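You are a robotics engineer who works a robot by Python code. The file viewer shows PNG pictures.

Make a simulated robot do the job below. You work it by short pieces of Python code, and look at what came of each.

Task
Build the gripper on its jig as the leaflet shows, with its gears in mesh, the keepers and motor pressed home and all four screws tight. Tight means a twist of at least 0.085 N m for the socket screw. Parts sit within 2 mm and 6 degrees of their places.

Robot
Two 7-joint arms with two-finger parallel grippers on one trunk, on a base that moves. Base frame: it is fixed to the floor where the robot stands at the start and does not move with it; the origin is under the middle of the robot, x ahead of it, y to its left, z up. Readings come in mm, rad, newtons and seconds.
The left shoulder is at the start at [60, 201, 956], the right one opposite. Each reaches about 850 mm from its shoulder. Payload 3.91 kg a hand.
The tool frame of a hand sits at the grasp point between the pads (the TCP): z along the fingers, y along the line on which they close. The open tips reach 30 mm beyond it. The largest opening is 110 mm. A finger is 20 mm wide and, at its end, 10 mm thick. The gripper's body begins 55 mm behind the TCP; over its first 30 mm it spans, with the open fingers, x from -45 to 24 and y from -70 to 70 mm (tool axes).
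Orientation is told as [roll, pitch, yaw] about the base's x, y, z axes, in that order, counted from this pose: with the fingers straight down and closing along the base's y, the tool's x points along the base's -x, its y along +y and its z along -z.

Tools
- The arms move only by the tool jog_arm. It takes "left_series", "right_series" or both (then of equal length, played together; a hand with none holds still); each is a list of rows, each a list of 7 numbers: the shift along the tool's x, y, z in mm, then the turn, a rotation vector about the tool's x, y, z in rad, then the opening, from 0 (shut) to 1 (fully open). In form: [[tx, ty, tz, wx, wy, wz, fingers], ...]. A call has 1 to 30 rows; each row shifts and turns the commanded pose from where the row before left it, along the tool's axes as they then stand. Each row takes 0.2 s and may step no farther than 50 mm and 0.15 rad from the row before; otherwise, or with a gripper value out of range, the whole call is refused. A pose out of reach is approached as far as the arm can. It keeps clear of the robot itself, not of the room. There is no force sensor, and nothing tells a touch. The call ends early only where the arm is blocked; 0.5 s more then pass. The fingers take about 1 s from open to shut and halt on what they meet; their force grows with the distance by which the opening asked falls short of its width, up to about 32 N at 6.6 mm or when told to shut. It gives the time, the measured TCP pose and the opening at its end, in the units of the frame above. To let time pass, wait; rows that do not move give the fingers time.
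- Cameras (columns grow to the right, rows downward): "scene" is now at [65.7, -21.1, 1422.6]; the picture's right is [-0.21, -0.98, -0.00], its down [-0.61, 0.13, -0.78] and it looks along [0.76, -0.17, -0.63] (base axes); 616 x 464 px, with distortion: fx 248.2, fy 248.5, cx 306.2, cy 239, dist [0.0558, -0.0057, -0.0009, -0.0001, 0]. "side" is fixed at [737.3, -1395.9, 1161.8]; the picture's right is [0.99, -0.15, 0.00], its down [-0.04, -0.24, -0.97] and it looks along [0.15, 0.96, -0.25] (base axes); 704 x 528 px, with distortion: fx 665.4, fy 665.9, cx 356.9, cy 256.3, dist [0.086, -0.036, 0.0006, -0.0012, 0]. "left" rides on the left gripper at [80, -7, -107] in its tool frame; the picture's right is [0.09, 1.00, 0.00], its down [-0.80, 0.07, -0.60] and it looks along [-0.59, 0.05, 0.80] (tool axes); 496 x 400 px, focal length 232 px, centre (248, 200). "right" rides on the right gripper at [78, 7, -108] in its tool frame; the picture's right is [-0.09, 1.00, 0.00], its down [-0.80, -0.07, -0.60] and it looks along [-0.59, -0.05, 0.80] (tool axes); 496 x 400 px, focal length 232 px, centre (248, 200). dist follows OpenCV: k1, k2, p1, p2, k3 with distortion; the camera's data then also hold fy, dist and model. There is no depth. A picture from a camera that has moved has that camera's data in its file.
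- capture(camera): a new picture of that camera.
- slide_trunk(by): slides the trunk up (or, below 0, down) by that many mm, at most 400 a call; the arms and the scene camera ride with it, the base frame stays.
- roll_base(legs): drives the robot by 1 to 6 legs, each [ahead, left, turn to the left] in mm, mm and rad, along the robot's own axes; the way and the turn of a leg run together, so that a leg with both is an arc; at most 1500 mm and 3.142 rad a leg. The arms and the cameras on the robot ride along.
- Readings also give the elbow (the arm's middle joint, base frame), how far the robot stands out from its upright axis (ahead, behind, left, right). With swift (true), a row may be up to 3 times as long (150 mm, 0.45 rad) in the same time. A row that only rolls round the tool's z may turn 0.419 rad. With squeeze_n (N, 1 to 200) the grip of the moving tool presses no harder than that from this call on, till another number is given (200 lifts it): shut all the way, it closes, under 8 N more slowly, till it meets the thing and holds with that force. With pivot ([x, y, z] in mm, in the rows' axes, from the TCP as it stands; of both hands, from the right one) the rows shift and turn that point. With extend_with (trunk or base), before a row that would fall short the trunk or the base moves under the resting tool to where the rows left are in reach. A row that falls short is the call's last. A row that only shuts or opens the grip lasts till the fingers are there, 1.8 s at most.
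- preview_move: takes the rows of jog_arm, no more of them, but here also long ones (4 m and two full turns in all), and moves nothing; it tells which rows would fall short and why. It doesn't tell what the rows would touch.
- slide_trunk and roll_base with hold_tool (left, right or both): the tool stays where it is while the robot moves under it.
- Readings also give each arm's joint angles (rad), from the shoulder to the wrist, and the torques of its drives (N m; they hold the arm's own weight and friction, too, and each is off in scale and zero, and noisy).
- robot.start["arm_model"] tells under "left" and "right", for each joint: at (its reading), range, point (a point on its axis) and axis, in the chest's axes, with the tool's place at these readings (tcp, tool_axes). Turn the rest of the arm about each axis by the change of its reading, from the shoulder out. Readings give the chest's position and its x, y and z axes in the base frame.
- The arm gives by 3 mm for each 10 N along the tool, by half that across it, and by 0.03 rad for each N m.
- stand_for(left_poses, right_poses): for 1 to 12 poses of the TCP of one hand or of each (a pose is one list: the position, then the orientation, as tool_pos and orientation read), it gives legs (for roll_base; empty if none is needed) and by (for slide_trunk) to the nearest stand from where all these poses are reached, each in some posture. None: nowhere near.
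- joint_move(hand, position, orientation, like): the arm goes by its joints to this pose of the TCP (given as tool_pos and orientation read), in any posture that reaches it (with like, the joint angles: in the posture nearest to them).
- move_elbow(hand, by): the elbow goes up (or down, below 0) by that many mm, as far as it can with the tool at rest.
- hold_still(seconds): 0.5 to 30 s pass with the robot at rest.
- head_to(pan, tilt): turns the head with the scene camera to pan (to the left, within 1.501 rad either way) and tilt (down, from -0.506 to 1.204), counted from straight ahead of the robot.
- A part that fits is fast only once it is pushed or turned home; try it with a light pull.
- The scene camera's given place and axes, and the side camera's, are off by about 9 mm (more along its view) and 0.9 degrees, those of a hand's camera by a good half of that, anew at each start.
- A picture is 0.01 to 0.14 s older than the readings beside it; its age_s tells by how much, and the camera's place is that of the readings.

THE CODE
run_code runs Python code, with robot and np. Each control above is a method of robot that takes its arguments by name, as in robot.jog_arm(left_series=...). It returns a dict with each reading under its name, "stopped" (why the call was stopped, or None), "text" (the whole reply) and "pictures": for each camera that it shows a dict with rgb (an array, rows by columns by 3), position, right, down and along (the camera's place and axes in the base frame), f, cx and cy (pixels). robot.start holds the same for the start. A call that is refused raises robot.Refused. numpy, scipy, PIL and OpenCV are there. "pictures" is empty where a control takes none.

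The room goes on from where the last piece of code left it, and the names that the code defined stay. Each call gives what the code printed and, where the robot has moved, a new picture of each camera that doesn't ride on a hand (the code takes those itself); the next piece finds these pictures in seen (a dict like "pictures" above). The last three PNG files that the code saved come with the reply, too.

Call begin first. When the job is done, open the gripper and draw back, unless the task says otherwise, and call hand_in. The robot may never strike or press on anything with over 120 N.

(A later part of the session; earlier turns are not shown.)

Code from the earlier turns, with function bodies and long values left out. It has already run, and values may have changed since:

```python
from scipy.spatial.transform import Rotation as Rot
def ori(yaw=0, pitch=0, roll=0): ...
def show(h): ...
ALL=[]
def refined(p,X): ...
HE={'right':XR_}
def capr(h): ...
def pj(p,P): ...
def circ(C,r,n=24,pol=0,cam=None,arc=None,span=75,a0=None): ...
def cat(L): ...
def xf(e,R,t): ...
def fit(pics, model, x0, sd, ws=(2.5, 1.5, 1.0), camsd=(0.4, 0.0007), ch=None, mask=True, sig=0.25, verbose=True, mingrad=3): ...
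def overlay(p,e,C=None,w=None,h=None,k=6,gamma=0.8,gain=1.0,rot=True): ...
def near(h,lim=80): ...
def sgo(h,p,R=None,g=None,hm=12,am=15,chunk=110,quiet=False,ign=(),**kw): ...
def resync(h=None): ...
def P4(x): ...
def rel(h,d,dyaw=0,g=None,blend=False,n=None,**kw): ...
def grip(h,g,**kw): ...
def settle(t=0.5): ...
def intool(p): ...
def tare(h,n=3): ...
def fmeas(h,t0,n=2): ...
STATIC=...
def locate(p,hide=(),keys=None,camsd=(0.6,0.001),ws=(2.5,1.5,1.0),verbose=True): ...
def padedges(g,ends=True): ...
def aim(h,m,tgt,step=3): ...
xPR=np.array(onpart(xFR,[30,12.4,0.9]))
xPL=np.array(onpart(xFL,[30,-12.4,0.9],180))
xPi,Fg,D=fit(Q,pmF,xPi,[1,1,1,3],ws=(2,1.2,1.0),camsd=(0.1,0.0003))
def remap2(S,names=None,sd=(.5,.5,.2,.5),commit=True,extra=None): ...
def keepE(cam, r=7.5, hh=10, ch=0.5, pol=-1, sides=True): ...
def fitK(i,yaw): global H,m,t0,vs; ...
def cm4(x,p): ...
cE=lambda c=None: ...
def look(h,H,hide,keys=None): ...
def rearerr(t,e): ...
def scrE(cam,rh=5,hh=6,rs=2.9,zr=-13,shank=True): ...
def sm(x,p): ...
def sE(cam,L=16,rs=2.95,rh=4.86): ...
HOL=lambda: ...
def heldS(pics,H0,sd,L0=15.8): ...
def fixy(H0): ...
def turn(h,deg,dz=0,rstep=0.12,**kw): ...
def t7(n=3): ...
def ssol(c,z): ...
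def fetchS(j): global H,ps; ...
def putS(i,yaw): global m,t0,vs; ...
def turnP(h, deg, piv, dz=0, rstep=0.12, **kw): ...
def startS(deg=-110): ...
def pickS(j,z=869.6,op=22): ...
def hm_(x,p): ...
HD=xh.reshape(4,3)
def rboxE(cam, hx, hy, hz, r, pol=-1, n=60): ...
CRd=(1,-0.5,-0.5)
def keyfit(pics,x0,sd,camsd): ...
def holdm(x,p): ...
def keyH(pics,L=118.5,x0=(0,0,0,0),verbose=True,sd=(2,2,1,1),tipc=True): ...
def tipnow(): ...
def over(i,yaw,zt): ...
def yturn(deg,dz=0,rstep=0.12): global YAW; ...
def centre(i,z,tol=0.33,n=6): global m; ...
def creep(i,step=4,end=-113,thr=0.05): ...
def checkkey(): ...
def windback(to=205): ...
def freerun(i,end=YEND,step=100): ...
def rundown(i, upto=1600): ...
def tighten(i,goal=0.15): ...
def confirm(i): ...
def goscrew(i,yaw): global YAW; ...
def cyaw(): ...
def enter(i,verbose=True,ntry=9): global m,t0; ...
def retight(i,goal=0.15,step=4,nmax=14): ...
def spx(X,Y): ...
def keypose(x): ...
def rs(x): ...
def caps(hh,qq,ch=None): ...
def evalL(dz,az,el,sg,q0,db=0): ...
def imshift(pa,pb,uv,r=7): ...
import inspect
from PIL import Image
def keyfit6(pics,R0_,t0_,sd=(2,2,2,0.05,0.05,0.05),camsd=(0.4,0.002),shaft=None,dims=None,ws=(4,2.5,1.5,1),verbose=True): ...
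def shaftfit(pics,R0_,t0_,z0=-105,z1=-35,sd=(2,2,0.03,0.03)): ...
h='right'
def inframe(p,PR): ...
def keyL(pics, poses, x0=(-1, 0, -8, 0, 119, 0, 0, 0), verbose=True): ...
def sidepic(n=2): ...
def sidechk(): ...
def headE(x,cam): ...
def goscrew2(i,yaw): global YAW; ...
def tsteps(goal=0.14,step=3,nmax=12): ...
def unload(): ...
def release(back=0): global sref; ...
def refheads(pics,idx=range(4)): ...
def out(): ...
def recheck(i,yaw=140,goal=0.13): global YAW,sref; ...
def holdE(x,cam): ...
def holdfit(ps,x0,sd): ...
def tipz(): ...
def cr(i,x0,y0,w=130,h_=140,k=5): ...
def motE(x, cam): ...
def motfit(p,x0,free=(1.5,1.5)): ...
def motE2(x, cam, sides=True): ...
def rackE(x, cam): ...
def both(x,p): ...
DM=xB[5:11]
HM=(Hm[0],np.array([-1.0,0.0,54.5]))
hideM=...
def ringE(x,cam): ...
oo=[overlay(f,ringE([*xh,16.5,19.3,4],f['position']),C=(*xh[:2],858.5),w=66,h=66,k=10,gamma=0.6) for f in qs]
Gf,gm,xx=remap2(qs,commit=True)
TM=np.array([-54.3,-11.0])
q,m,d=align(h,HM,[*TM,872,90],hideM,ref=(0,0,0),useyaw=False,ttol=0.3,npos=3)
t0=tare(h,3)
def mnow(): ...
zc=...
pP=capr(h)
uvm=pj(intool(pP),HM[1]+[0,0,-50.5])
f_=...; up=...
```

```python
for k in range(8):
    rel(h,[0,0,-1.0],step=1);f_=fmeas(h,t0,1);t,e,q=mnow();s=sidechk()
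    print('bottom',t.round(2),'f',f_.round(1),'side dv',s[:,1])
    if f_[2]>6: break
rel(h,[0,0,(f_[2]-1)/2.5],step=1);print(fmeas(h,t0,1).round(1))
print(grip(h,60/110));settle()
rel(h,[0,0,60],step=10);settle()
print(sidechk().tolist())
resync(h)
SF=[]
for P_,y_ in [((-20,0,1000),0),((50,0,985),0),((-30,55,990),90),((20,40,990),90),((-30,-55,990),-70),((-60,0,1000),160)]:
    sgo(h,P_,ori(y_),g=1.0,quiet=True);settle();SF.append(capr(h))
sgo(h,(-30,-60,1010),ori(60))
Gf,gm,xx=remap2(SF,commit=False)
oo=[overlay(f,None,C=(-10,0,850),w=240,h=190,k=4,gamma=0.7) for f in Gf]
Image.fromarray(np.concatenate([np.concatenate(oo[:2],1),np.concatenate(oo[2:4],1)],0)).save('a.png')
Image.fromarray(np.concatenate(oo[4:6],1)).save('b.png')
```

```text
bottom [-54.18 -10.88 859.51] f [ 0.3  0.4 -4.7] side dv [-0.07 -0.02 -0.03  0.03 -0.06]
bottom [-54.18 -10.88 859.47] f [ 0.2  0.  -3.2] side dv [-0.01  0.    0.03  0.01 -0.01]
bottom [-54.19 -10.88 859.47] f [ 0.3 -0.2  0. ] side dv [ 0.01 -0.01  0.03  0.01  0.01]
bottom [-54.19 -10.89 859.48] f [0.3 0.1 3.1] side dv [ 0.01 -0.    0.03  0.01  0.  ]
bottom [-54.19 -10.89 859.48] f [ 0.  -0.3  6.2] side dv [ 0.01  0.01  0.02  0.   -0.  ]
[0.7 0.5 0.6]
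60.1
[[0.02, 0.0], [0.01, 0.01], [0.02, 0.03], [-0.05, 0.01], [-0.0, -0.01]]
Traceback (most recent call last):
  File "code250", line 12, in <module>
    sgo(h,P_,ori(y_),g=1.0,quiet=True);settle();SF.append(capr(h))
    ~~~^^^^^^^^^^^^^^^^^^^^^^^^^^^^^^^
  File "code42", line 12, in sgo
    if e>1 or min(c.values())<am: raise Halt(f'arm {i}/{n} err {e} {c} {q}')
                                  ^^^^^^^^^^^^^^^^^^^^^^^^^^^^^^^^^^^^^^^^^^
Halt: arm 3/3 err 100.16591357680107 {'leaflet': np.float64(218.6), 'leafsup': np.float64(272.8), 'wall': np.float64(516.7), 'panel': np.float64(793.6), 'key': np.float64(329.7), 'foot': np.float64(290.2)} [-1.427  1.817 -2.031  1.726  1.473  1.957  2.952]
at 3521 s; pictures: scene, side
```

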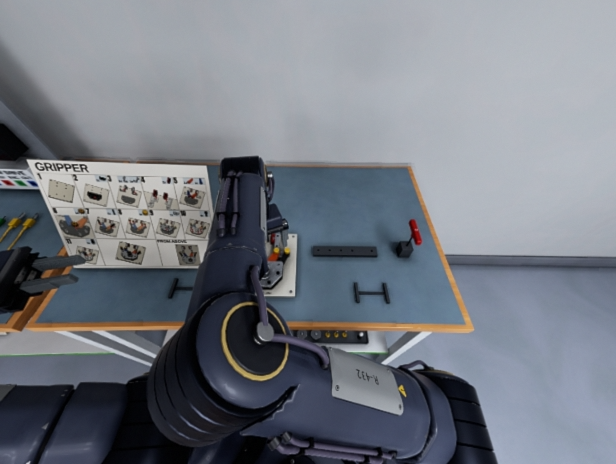

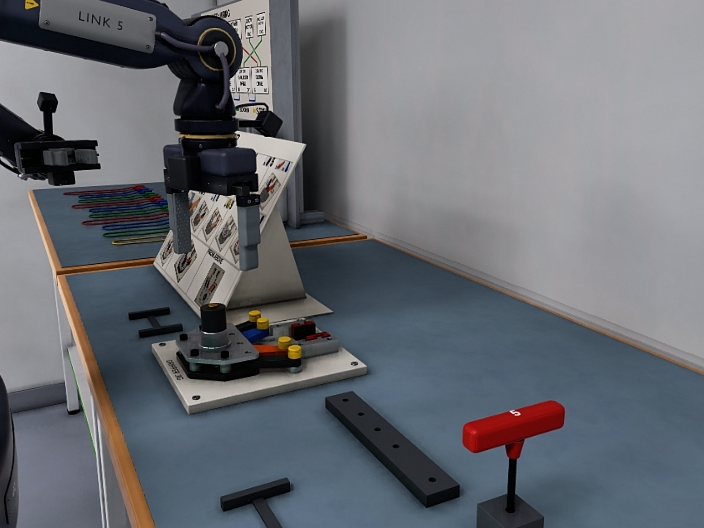

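```python
show(h);near(h);resync(h)
for P_,y_ in [((-40,-40,1005),-90),((-40,-40,1005),-20),((-40,-30,1005),70),((-60,0,1000),160)]:
    sgo(h,P_,ori(y_),g=1.0,quiet=True)
settle();SF.append(capr(h))
sgo(h,(-30,-60,1010),ori(60))
Gf,gm,xx=remap2(SF,commit=False)
oo=[overlay(f,None,C=(-10,0,850),w=240,h=190,k=4,gamma=0.7) for f in Gf]
Image.fromarray(np.concatenate([np.concatenate(oo[:2],1),np.concatenate(oo[2:4],1)],0)).save('a.png')
Image.fromarray(np.concatenate(oo[4:6],1)).save('b.png')
```

```text
right p [-50.55 -17.34 996.3 ] yaw,pitch,roll [-156.92    0.29   -0.23] w 109.7 q [-1.454, 1.232, -1.306, 1.482, 0.85, 1.388, 2.876]
 arm {} hand {} elbow [-354.  -61. 1262.] chest z 1046.1
right p [ -30.86  -59.28 1007.9 ] yaw,pitch,roll [60.01 -0.    0.11] w 109.7 q [-1.016, 0.757, -0.499, 1.51, 0.056, 1.145, -0.464]
 arm {} hand {} elbow [-269. -222. 1345.] chest z 1045.5
fR [ 47.15 -38.24 850.57   0.15] change [ 0.01 -0.01  0.1  -0.07]
fL [ 47.    38.23 850.63  -0.41] change [-0.07 -0.08  0.16  0.  ]
aO [-24.79 -18.26 850.57 -23.78] change [ 0.16 -0.13 -0.01  0.15]
aB [-24.27  16.82 850.2   24.71] change [ 0.11 -0.05 -0.    0.09]
lR [-25.17 -50.46 850.34 -23.73] change [-0.03 -0.07 -0.01  0.02]
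lL [-25.17  48.8  850.42  25.  ] change [ 0.07 -0.22  0.12  0.27]
cov [-24.89  -0.64 858.51  -0.74] change [ 0.08 -0.05 -0.19  0.06]
[[ 0.    0.34 -0.28  0.64  0.56 -0.56]
 [ 0.26 -0.18  0.55  1.1  -1.07 -0.48]
 [-0.24 -0.27  0.78  0.45 -0.24 -0.63]
 [-0.35 -0.05  1.11  0.14 -0.05 -0.66]
 [ 0.78 -0.28 -0.26 -0.47 -0.31  1.04]
 [-0.27 -0.66 -0.05 -0.62  0.08 -1.18]]
at 3539 s; pictures: scene, side, a.png, b.png
```

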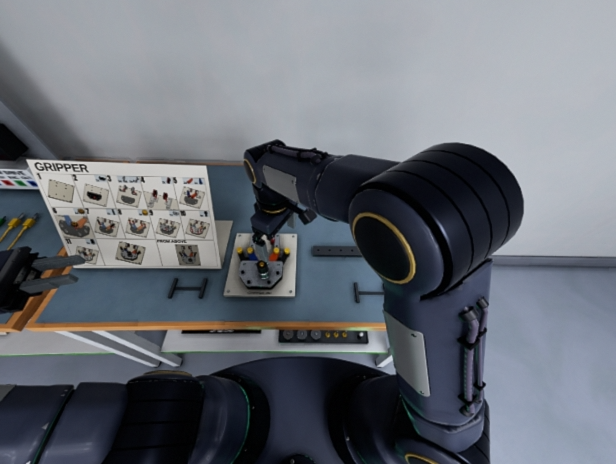

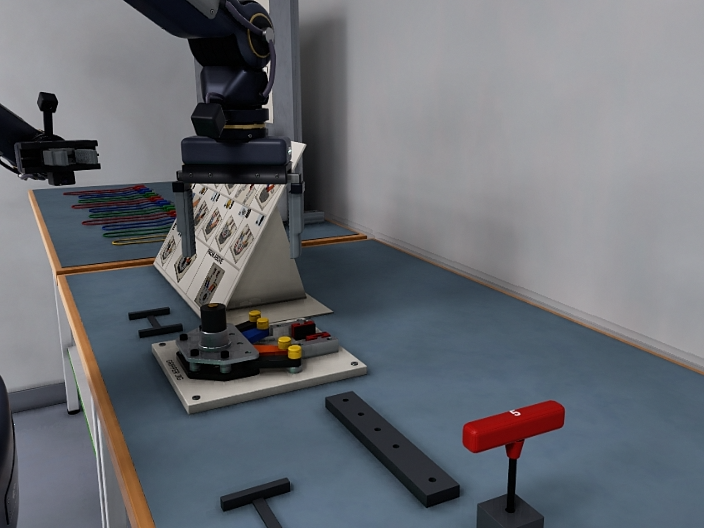

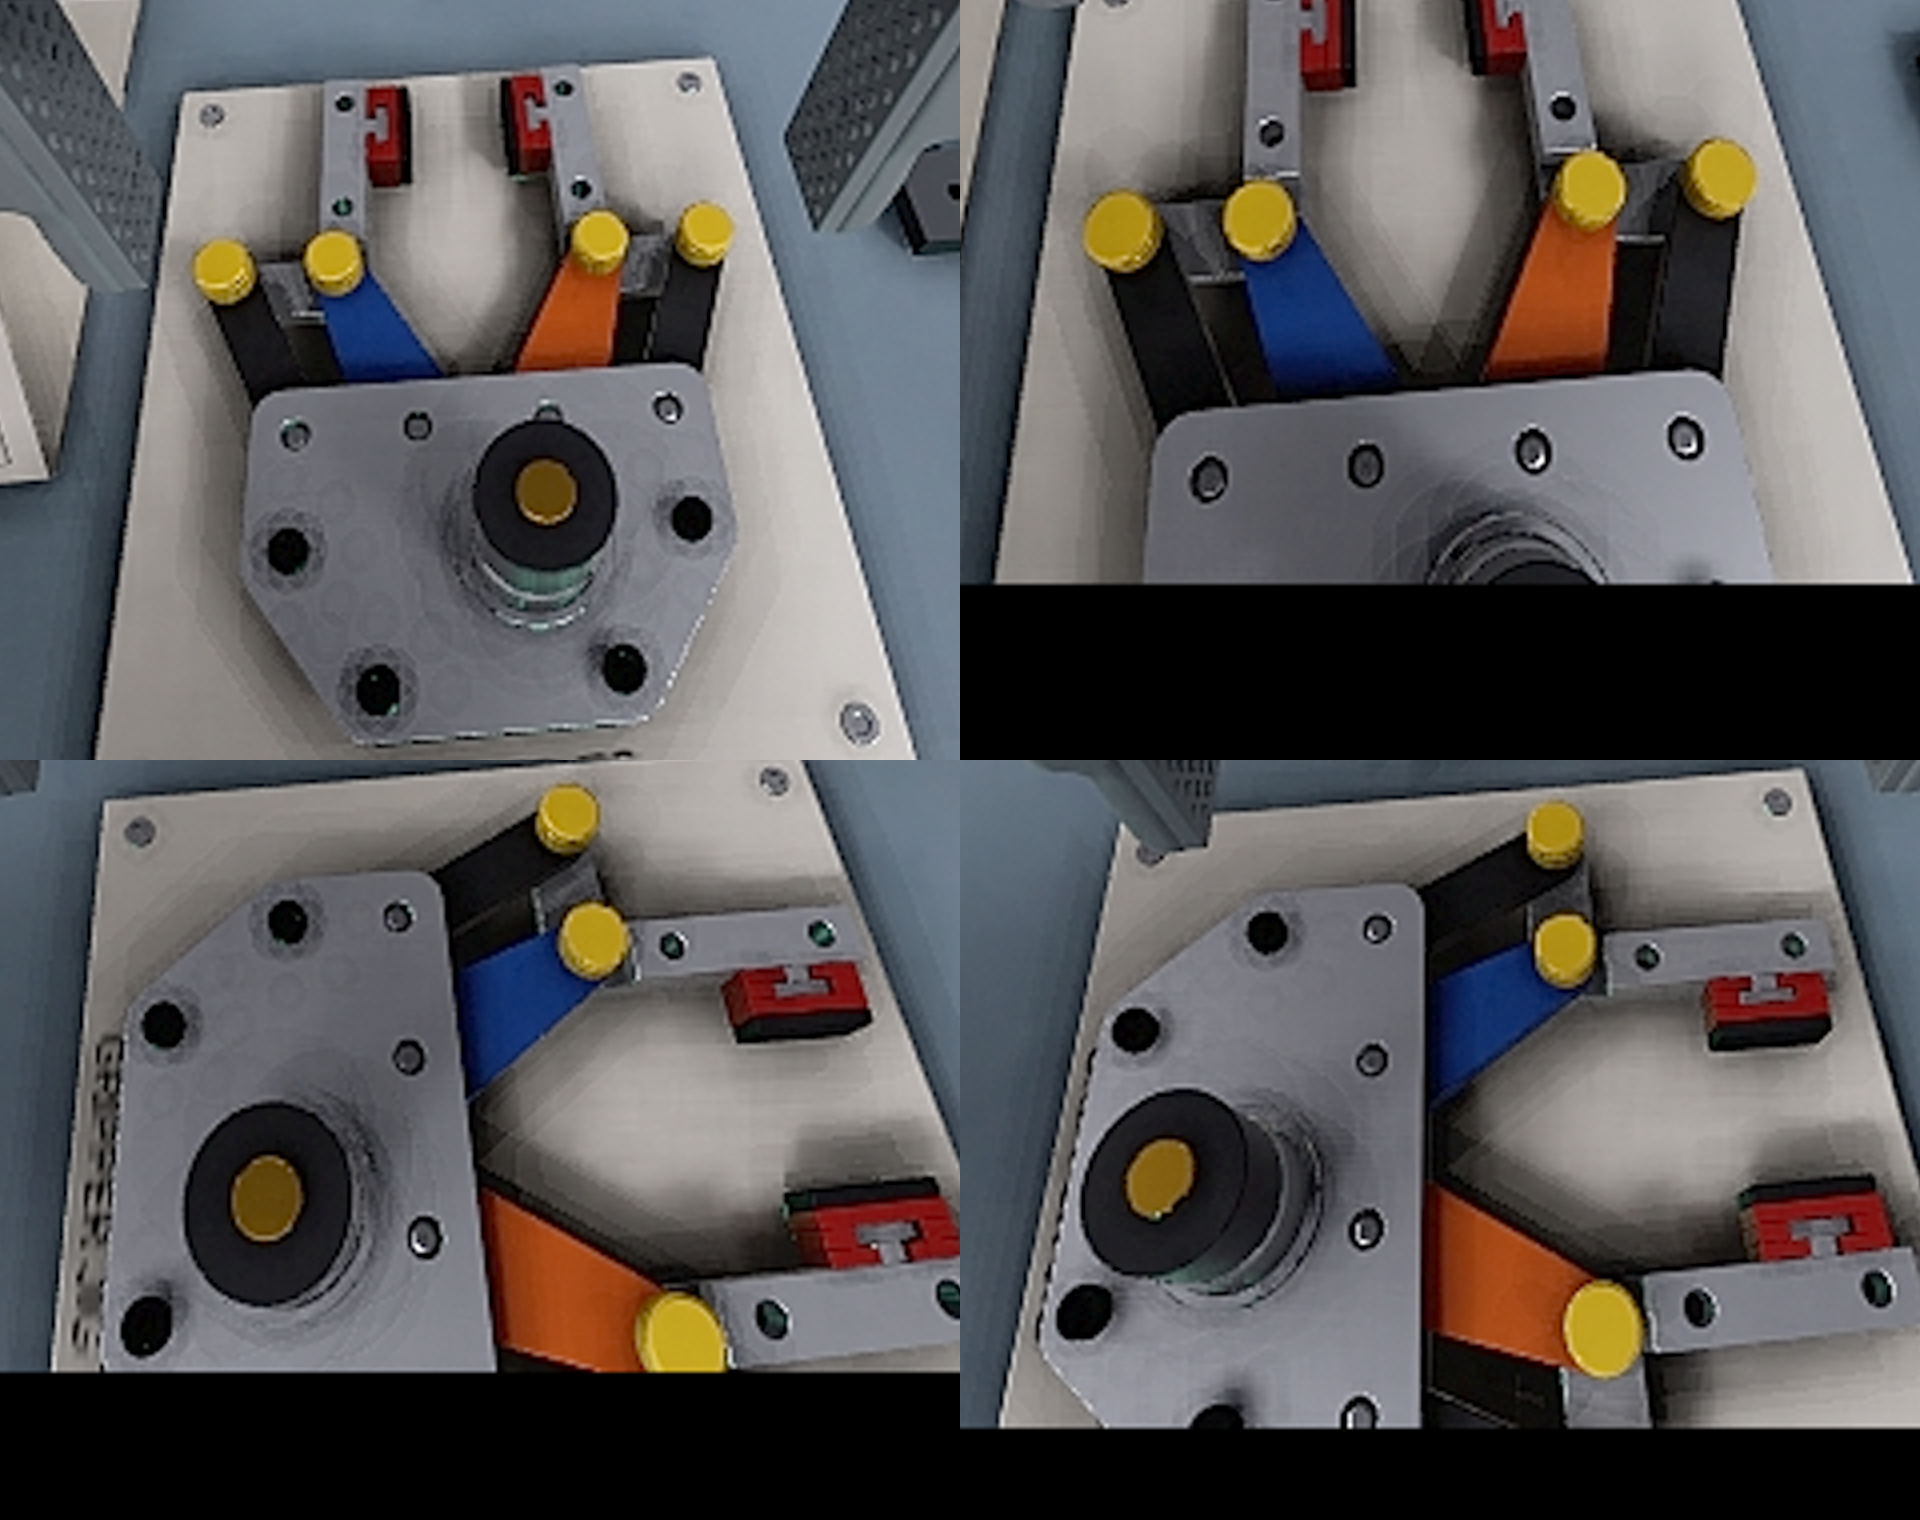

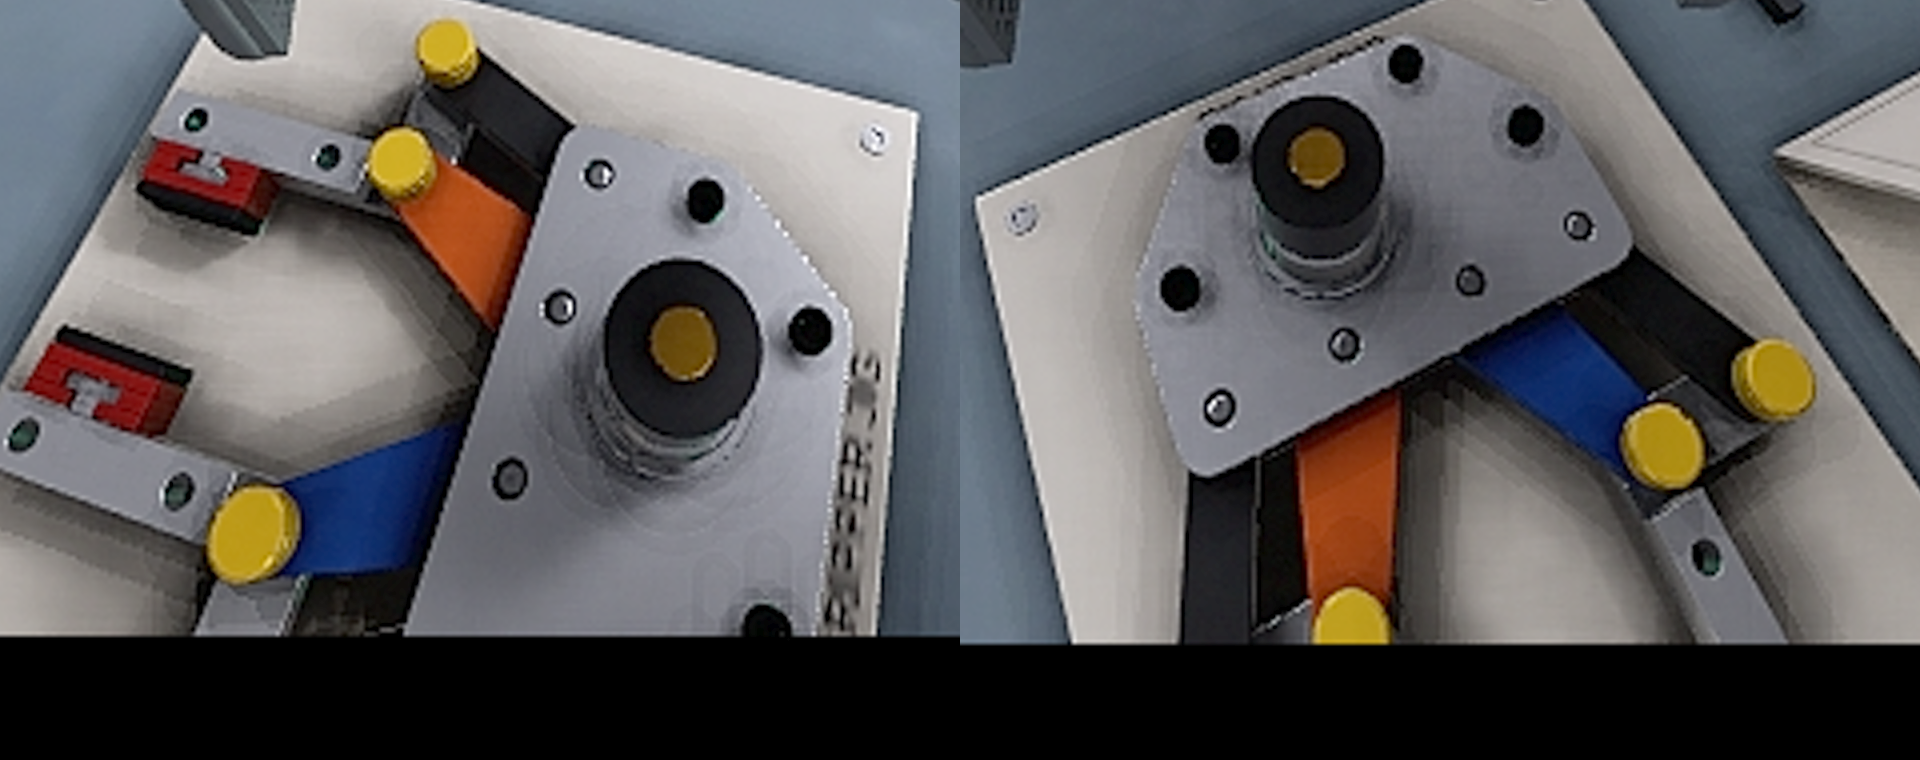

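```python
def motT(x,p):
    R=Rot.from_rotvec([x[3],x[4],0]).as_matrix();t=np.array(x[:3]);cam=(p['position']-t)@R
    return xf(cat([circ([0,0,-0.4],DM[0],15,1,cam,'far',75),circ([0,0,DM[5]],DM[4],9,-1,cam,'far',75)]),R,t)
x,_,_=fit([Gf[i] for i in(0,2,3,4,5)],motT,[-54.2,-10.9,908.8,0,0],(1,1,2,1e-6,1e-6),camsd=(0.1,0.0003),ws=(2,1.2,1))
print('motor top over cover',round(x[2]-858.5,2),' (body height seen in the rack ~49.2 plus chamfer)')
CY=(0.5,0.5,-1)
for nm,c in dict(RO=(20.7,-70.2),RI=(20.9,-38.3),LI=(20.9,38.0),LO=(20.3,70)).items():
    ps=[f for f in Gf if 12<pj(f,[*c,860])[0]<484 and 14<pj(f,[*c,860])[1]<170]
    x,_,_=fit(ps,lambda x,p:xf(cat(keepE(p['position']-x[:3],r=x[3],sides=False)[:1]),np.eye(3),x[:3]),[*c,860.3,7.5],(1.5,1.5,1.5,0.2),camsd=(0.1,0.0003),ws=(2.5,1.5,1),ch=CY,verbose=False)
    print('keeper',nm,len(ps),x.round(2))
for i in range(4):
    ps=[f for f in Gf if 12<pj(f,HD[i])[0]<484 and 14<pj(f,HD[i])[1]<170]
    x,_,_=fit(ps,lambda x,p:headE(x,p['position']),[*HD[i],4.83],(1,1,1,0.1),camsd=(0.1,0.0003),ws=(1.5,1,1),verbose=False);print('head',i,len(ps),x.round(2))
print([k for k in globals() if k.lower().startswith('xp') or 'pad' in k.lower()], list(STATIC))
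s=sidepic(4);a=s['rgb'][290:420,140:380];a=(255*(np.clip(a/255*1.25,0,1))**0.7).astype(np.uint8)
Image.fromarray(a).resize((1680,910),Image.BICUBIC).save('a.png')
```

```text
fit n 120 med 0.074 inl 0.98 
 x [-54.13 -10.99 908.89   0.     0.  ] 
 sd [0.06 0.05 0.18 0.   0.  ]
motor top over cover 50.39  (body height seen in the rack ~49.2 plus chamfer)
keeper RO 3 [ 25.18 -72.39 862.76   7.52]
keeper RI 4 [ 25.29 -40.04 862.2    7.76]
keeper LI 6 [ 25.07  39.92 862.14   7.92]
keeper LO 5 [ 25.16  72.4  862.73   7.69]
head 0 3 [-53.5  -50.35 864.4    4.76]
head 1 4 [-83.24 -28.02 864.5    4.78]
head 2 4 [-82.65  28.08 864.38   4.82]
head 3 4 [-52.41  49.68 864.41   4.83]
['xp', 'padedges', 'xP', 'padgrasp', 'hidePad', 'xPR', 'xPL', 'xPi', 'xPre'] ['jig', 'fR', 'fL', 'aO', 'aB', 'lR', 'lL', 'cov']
at 3539 s; pictures: a.png
```

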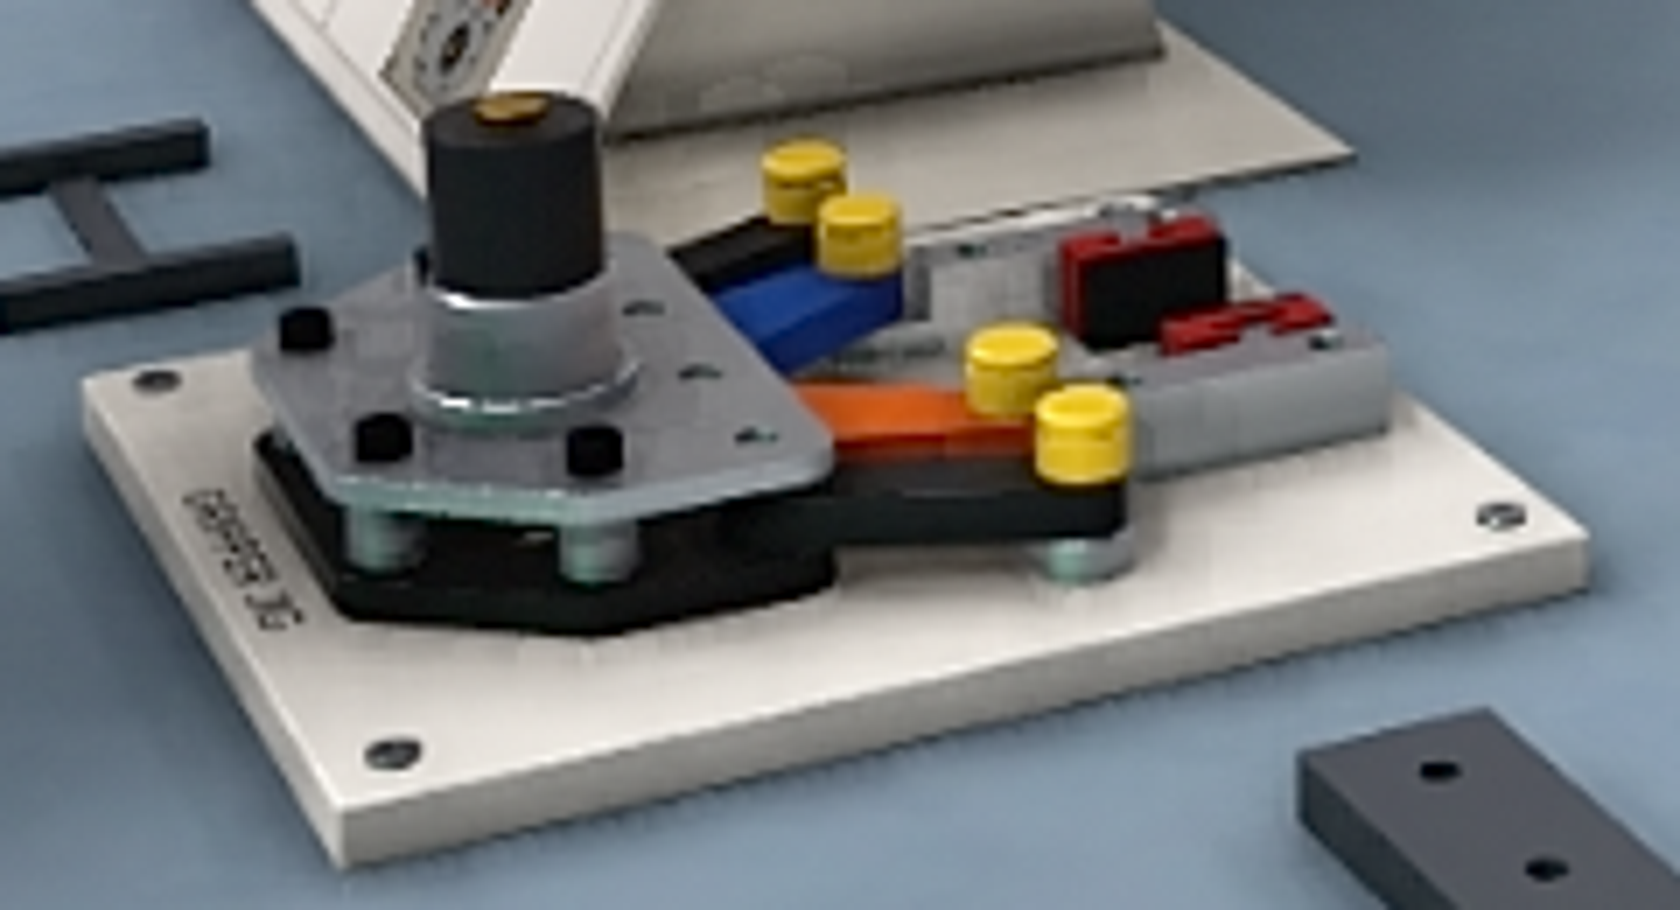

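```python
print(xPR,xPL,xPi)
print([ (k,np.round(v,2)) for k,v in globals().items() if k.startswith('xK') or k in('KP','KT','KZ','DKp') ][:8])
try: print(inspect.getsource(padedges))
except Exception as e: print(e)
oo=[]
for nm,c in dict(RO=(25.2,-72.3),RI=(25.3,-40.1),LI=(25.1,40.0),LO=(25.1,72.3)).items():
    ps=[f for f in Gf if 12<pj(f,[*c,860])[0]<484 and 14<pj(f,[*c,860])[1]<170]
    mk_=lambda x,p:xf(cat(keepE(p['position']-x[:3],r=x[3],hh=x[4])),np.eye(3),x[:3])
    x,F_,_=fit(ps,mk_,[*c,861.5,7.6,10.5],(1.5,1.5,1.5,0.2,1.5),camsd=(0.1,0.0003),ws=(2.5,1.5,1),ch=CY,verbose=False)
    print('keeper',nm,len(ps),x.round(2),'bottom',round(x[2]-x[4],2));oo.append(overlay(F_[0],mk_(x,F_[0]),C=x[:3]-[0,0,5],w=36,h=36,k=12))
Image.fromarray(np.concatenate(oo,1)).save('a.png')
```

```text
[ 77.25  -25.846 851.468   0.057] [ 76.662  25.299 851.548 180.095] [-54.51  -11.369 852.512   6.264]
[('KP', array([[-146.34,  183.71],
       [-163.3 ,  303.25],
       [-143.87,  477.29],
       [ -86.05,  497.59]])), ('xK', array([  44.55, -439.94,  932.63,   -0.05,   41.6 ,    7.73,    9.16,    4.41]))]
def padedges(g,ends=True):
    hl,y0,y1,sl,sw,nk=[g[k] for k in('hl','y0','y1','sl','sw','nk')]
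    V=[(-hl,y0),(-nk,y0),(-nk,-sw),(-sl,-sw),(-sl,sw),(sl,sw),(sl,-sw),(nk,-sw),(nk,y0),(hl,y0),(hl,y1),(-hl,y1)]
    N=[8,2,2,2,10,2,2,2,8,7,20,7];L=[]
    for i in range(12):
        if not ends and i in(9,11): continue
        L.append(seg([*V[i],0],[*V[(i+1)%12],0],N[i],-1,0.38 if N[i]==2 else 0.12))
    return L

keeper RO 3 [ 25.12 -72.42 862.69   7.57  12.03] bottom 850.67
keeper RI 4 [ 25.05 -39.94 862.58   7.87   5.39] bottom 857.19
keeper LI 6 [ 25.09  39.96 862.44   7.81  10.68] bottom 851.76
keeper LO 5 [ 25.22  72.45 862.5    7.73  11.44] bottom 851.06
at 3539 s; pictures: a.png
```

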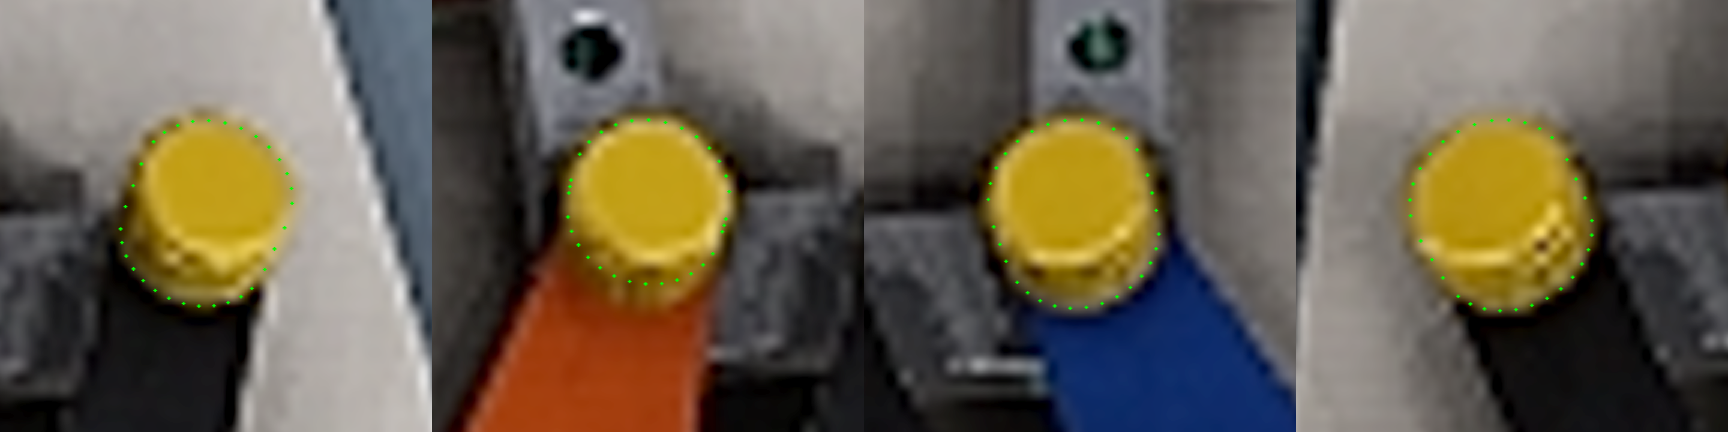

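```python
gs=[(k,v) for k,v in globals().items() if isinstance(v,dict) and 'hl' in v and 'nk' in v]
print(gs)
g_=gs[-1][1];oo=[]
for nm,x0 in (('R',xPR),('L',xPL)):
    ps=[f for f in Gf if 20<pj(f,x0[:3])[0]<476 and 20<pj(f,x0[:3])[1]<175]
    mk_=lambda x,p:xf(cat(padedges(g_)),*P4(x))
    x,F_,_=fit(ps,mk_,x0[:4],(1,1,1,1.5),camsd=(0.1,0.0003),ws=(2,1.2,1),ch=CRd,verbose=False)
    print('pad',nm,len(ps),x.round(2),'change',(x-x0[:4]).round(2));oo.append(overlay(F_[-1],mk_(x,F_[-1]),C=x[:3],w=60,h=60,k=10))
Image.fromarray(np.concatenate(oo,1)).save('a.png')
resync()
sgo('right',(-90,-200,1060),ori(20),g=1.0)
sgo('right',(-120,-330,1080),ori(0),g=1.0)
print(grip('left',1.0));settle(1.0)
show('left');near('left');print(sidechk().tolist())
```

```text
[('PG', {'hl': 15, 'y0': -5.2, 'y1': 5.47, 'sl': 7.47, 'sw': 1.97, 'nk': 3.42})]
pad R 4 [ 77.83 -25.8  851.82   0.06] change [0.59 0.05 0.35 0.  ]
pad L 4 [ 77.08  25.3  852.2  178.93] change [ 0.42  0.    0.65 -1.16]
right p [ -89.8  -202.26 1060.1 ] yaw,pitch,roll [19.9   0.06  0.29] w 109.7 q [-1.236, 0.342, -0.834, 1.857, -0.068, 1.19, 0.101]
 arm {} hand {} elbow [-353. -332. 1381.] chest z 1044.8
right p [-118.89 -330.78 1080.4 ] yaw,pitch,roll [ 0.02 -0.    0.06] w 109.7 q [-1.265, -0.077, -0.953, 1.965, -0.403, 1.353, 0.44]
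 arm {} hand {} elbow [-397. -461. 1351.] chest z 1044.3
110.1
left p [-160.33  329.8  1059.3 ] yaw,pitch,roll [ -77.96  -86.29 -178.88] w 110.1 q [1.593, 0.661, 0.723, 1.442, 0.592, 2.012, 0.927]
 arm {} hand {} elbow [-400.  368. 1226.] chest z 1044.3
[[0.16, 0.01], [-0.01, -0.0], [0.0, 0.09], [-0.15, -0.01], [-0.08, -0.07]]
at 3545 s; pictures: scene, side, a.png
```

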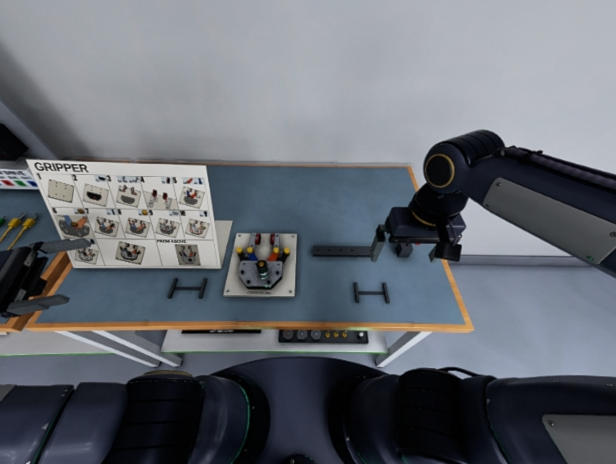

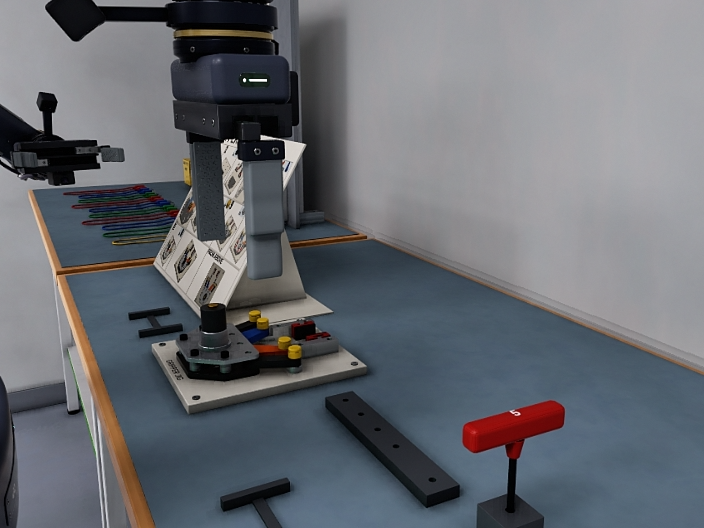

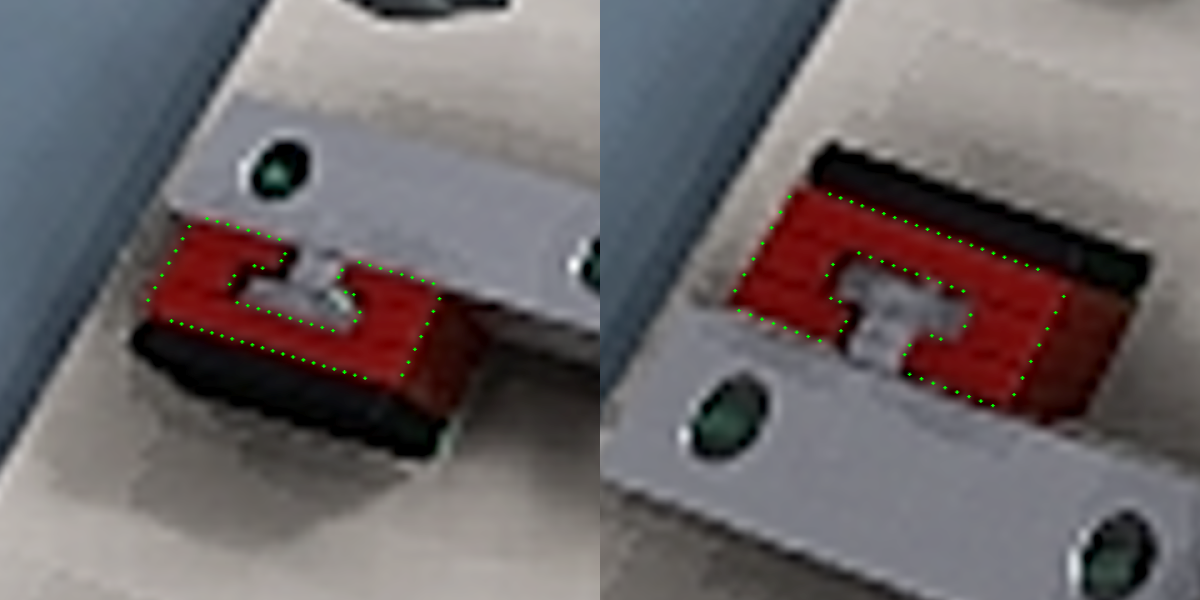

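```python
h='right';resync()
SP_=[]
sgo(h,(20,-100,1020),ori(0),g=0.6,quiet=True)
for P_,y_ in [((95,0,965),0),((77,-25,965),60),((77,-10,965),110),((60,0,975),165)]:
    sgo(h,P_,ori(y_),quiet=True);settle();SP_.append(locate(capr(h),verbose=False))
sgo(h,(40,-80,1020),ori(80),quiet=True)
oo=[]
for nm,x0 in (('R',xPR),('L',xPL)):
    ps=[f for f in SP_ if 20<pj(f,x0[:3])[0]<476 and 20<pj(f,x0[:3])[1]<205]
    mk_=lambda x,p:xf(cat(padedges(g_)),*P4(x))
    x,F_,_=fit(ps,mk_,x0[:4],(1,1,1,1.5),camsd=(0.1,0.0003),ws=(2,1.2,1),ch=CRd,verbose=False)
    print('pad',nm,len(ps),x.round(2),'change',(x-x0[:4]).round(2))
oo=[overlay(f,None,C=(77,0,845),w=120,h=110,k=4,gamma=0.6) for f in SP_]
Image.fromarray(np.concatenate(oo,1)).save('a.png')
sgo(h,(-90,-200,1060),ori(20),g=1.0,quiet=True)
sgo(h,(-120,-330,1080),ori(0),g=1.0);settle(1.0)
print(sidechk().tolist())
```

```text
pad R 4 [ 77.53 -25.66 852.41   0.06] change [0.28 0.19 0.94 0.01]
pad L 4 [ 77.    25.35 852.46 179.3 ] change [ 0.34  0.05  0.91 -0.79]
right p [-121.13 -330.56 1080.1 ] yaw,pitch,roll [-0.1   0.11  0.17] w 110.1 q [-1.244, -0.082, -0.934, 1.974, -0.407, 1.346, 0.442]
 arm {} hand {} elbow [-396. -459. 1355.] chest z 1046.4
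[[0.17, 0.01], [-0.03, 0.01], [-0.0, 0.08], [-0.08, -0.05], [-0.06, -0.07]]
at 3569 s; pictures: scene, side, a.png
```

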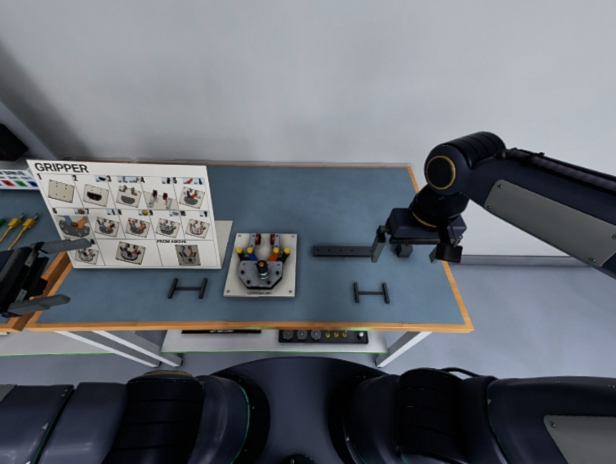

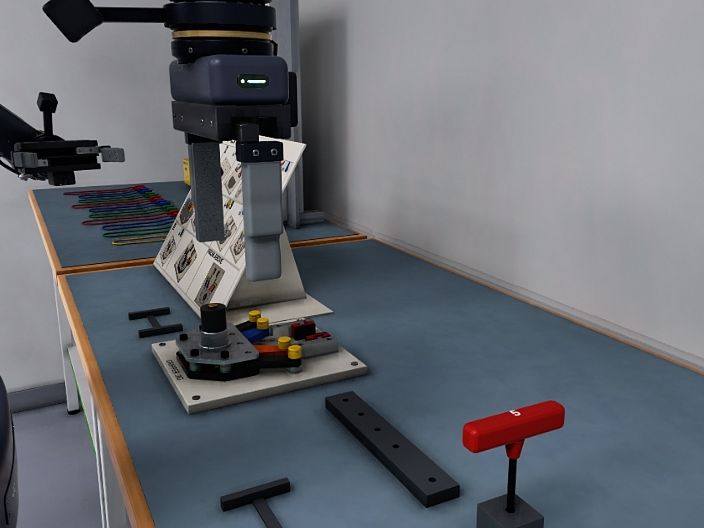

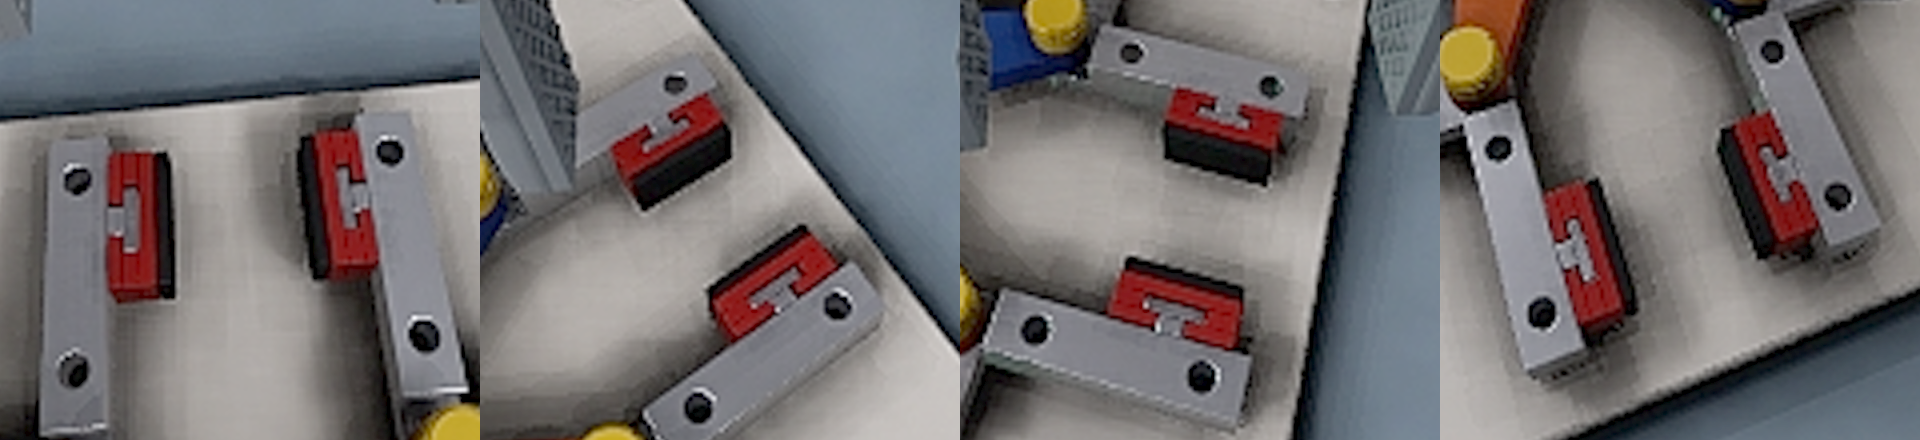

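```python
print(ALL[-1].keys())
cand=[]
for i,p in enumerate(ALL):
    if p.get('cam')!='right' or i<150: continue
    try:
        uv=[pj(p,x0[:3]) for x0 in (xPR,xPL)];d=np.linalg.norm(p['position']-np.array([77,0,851]));z=(np.array([77,0,851])-p['position'])@p['along']
    except Exception as e: continue
    if z>0 and d<300 and all(25<u[0]<470 and 25<u[1]<150 for u in uv):
        u=np.round(pj(p,[77-10,-25.5,852])).astype(int);c=p['rgb'][u[1],u[0]].astype(int);u=np.round(pj(p,[77-10,25.5,852])).astype(int);c2=p['rgb'][u[1],u[0]].astype(int)
        if c[0]>2*c[1]+10 and c2[0]>2*c2[1]+10: cand.append((i,np.round(p['position']).tolist()))
seenp=[];out_=[]
for i,P_ in cand:
    if all(np.linalg.norm(np.array(P_)-s)>40 or i-j>150 for j,s in seenp): seenp.append((i,np.array(P_)));out_.append((i,P_))
print(len(ALL),out_)
```

```text
dict_keys(['position', 'right', 'down', 'along', 'f', 'cx', 'cy', 'age_s', 'rgb', 'cam', 'tp', 'tR', 'w', 'q', 'id'])
1494 [(313, [71.0, -53.0, 1014.0]), (373, [57.0, -98.0, 1017.0]), (558, [-12.0, 1.0, 1005.0]), (824, [-6.0, -112.0, 1100.0]), (883, [-79.0, -53.0, 1093.0]), (956, [-64.0, 104.0, 1089.0]), (1037, [-54.0, -28.0, 1089.0]), (1114, [-80.0, 50.0, 1089.0]), (1191, [-49.0, -101.0, 1095.0]), (1278, [1.0, -109.0, 1089.0]), (1395, [-72.0, -107.0, 1087.0]), (1427, [-60.0, -40.0, 1058.0]), (1486, [-37.0, -24.0, 1098.0]), (1488, [-51.0, 20.0, 1098.0]), (1493, [131.0, -26.0, 1084.0])]
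at 3569 s; pictures: none, as the robot has not moved
```

```python
def prep(i):
    p=refined(ALL[i],HE['right']);p['cx']=247.5;p['cy']=199.5;return locate(p,keys=['jig','fR','fL'],verbose=False)
def padz(idx):
    ps0=[prep(i) for i in idx];r=[]
    for x0 in (xPR,xPL):
        ps=[f for f in ps0 if 20<pj(f,x0[:3])[0]<476 and 20<pj(f,x0[:3])[1]<205]
        x,F_,_=fit(ps,lambda x,p:xf(cat(padedges(g_)),*P4(x)),[x0[0],x0[1],852,x0[3]],(1,1,1.5,1.5),camsd=(0.1,0.0003),ws=(2,1.2,1),ch=CRd,verbose=False);r.append(x.round(2).tolist())
    return r
early=[c for c in cand if c[0]<820]
print([(c[0],c[1]) for c in early][::max(1,len(early)//25)])
for idx in ([313,373,558],[824,883,956,1037,1114],[1191,1278,1395,1427],[1486,1488,1493]):
    print(idx,padz(idx))
```

```text
[(313, [71.0, -53.0, 1014.0]), (373, [57.0, -98.0, 1017.0]), (558, [-12.0, 1.0, 1005.0]), (559, [-12.0, 1.0, 1005.0]), (563, [-14.0, 2.0, 1002.0]), (564, [-12.0, 2.0, 997.0]), (568, [-12.0, 2.0, 992.0]), (569, [-12.0, 2.0, 992.0]), (570, [-11.0, 2.0, 991.0]), (571, [-12.0, 2.0, 991.0]), (572, [-11.0, 3.0, 991.0]), (573, [-11.0, 3.0, 991.0]), (578, [-12.0, 2.0, 992.0]), (579, [-11.0, 2.0, 994.0]), (586, [-12.0, 2.0, 991.0]), (587, [-12.0, 2.0, 991.0])]
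[313, 373, 558] [[77.22, -25.95, 852.08, -0.5], [76.94, 26.08, 852.41, 180.44]]
[824, 883, 956, 1037, 1114] [[77.29, -25.86, 852.38, -0.36], [76.88, 25.64, 852.26, 180.24]]
[1191, 1278, 1395, 1427] [[77.51, -25.63, 852.34, 0.17], [77.15, 25.44, 852.09, 179.18]]
[1486, 1488, 1493] [[77.54, -25.75, 852.34, 0.05], [77.02, 25.34, 852.24, 179.06]]
at 3569 s; pictures: none, as the robot has not moved
```

Request:
hand_in()

```text
Handed in.
```

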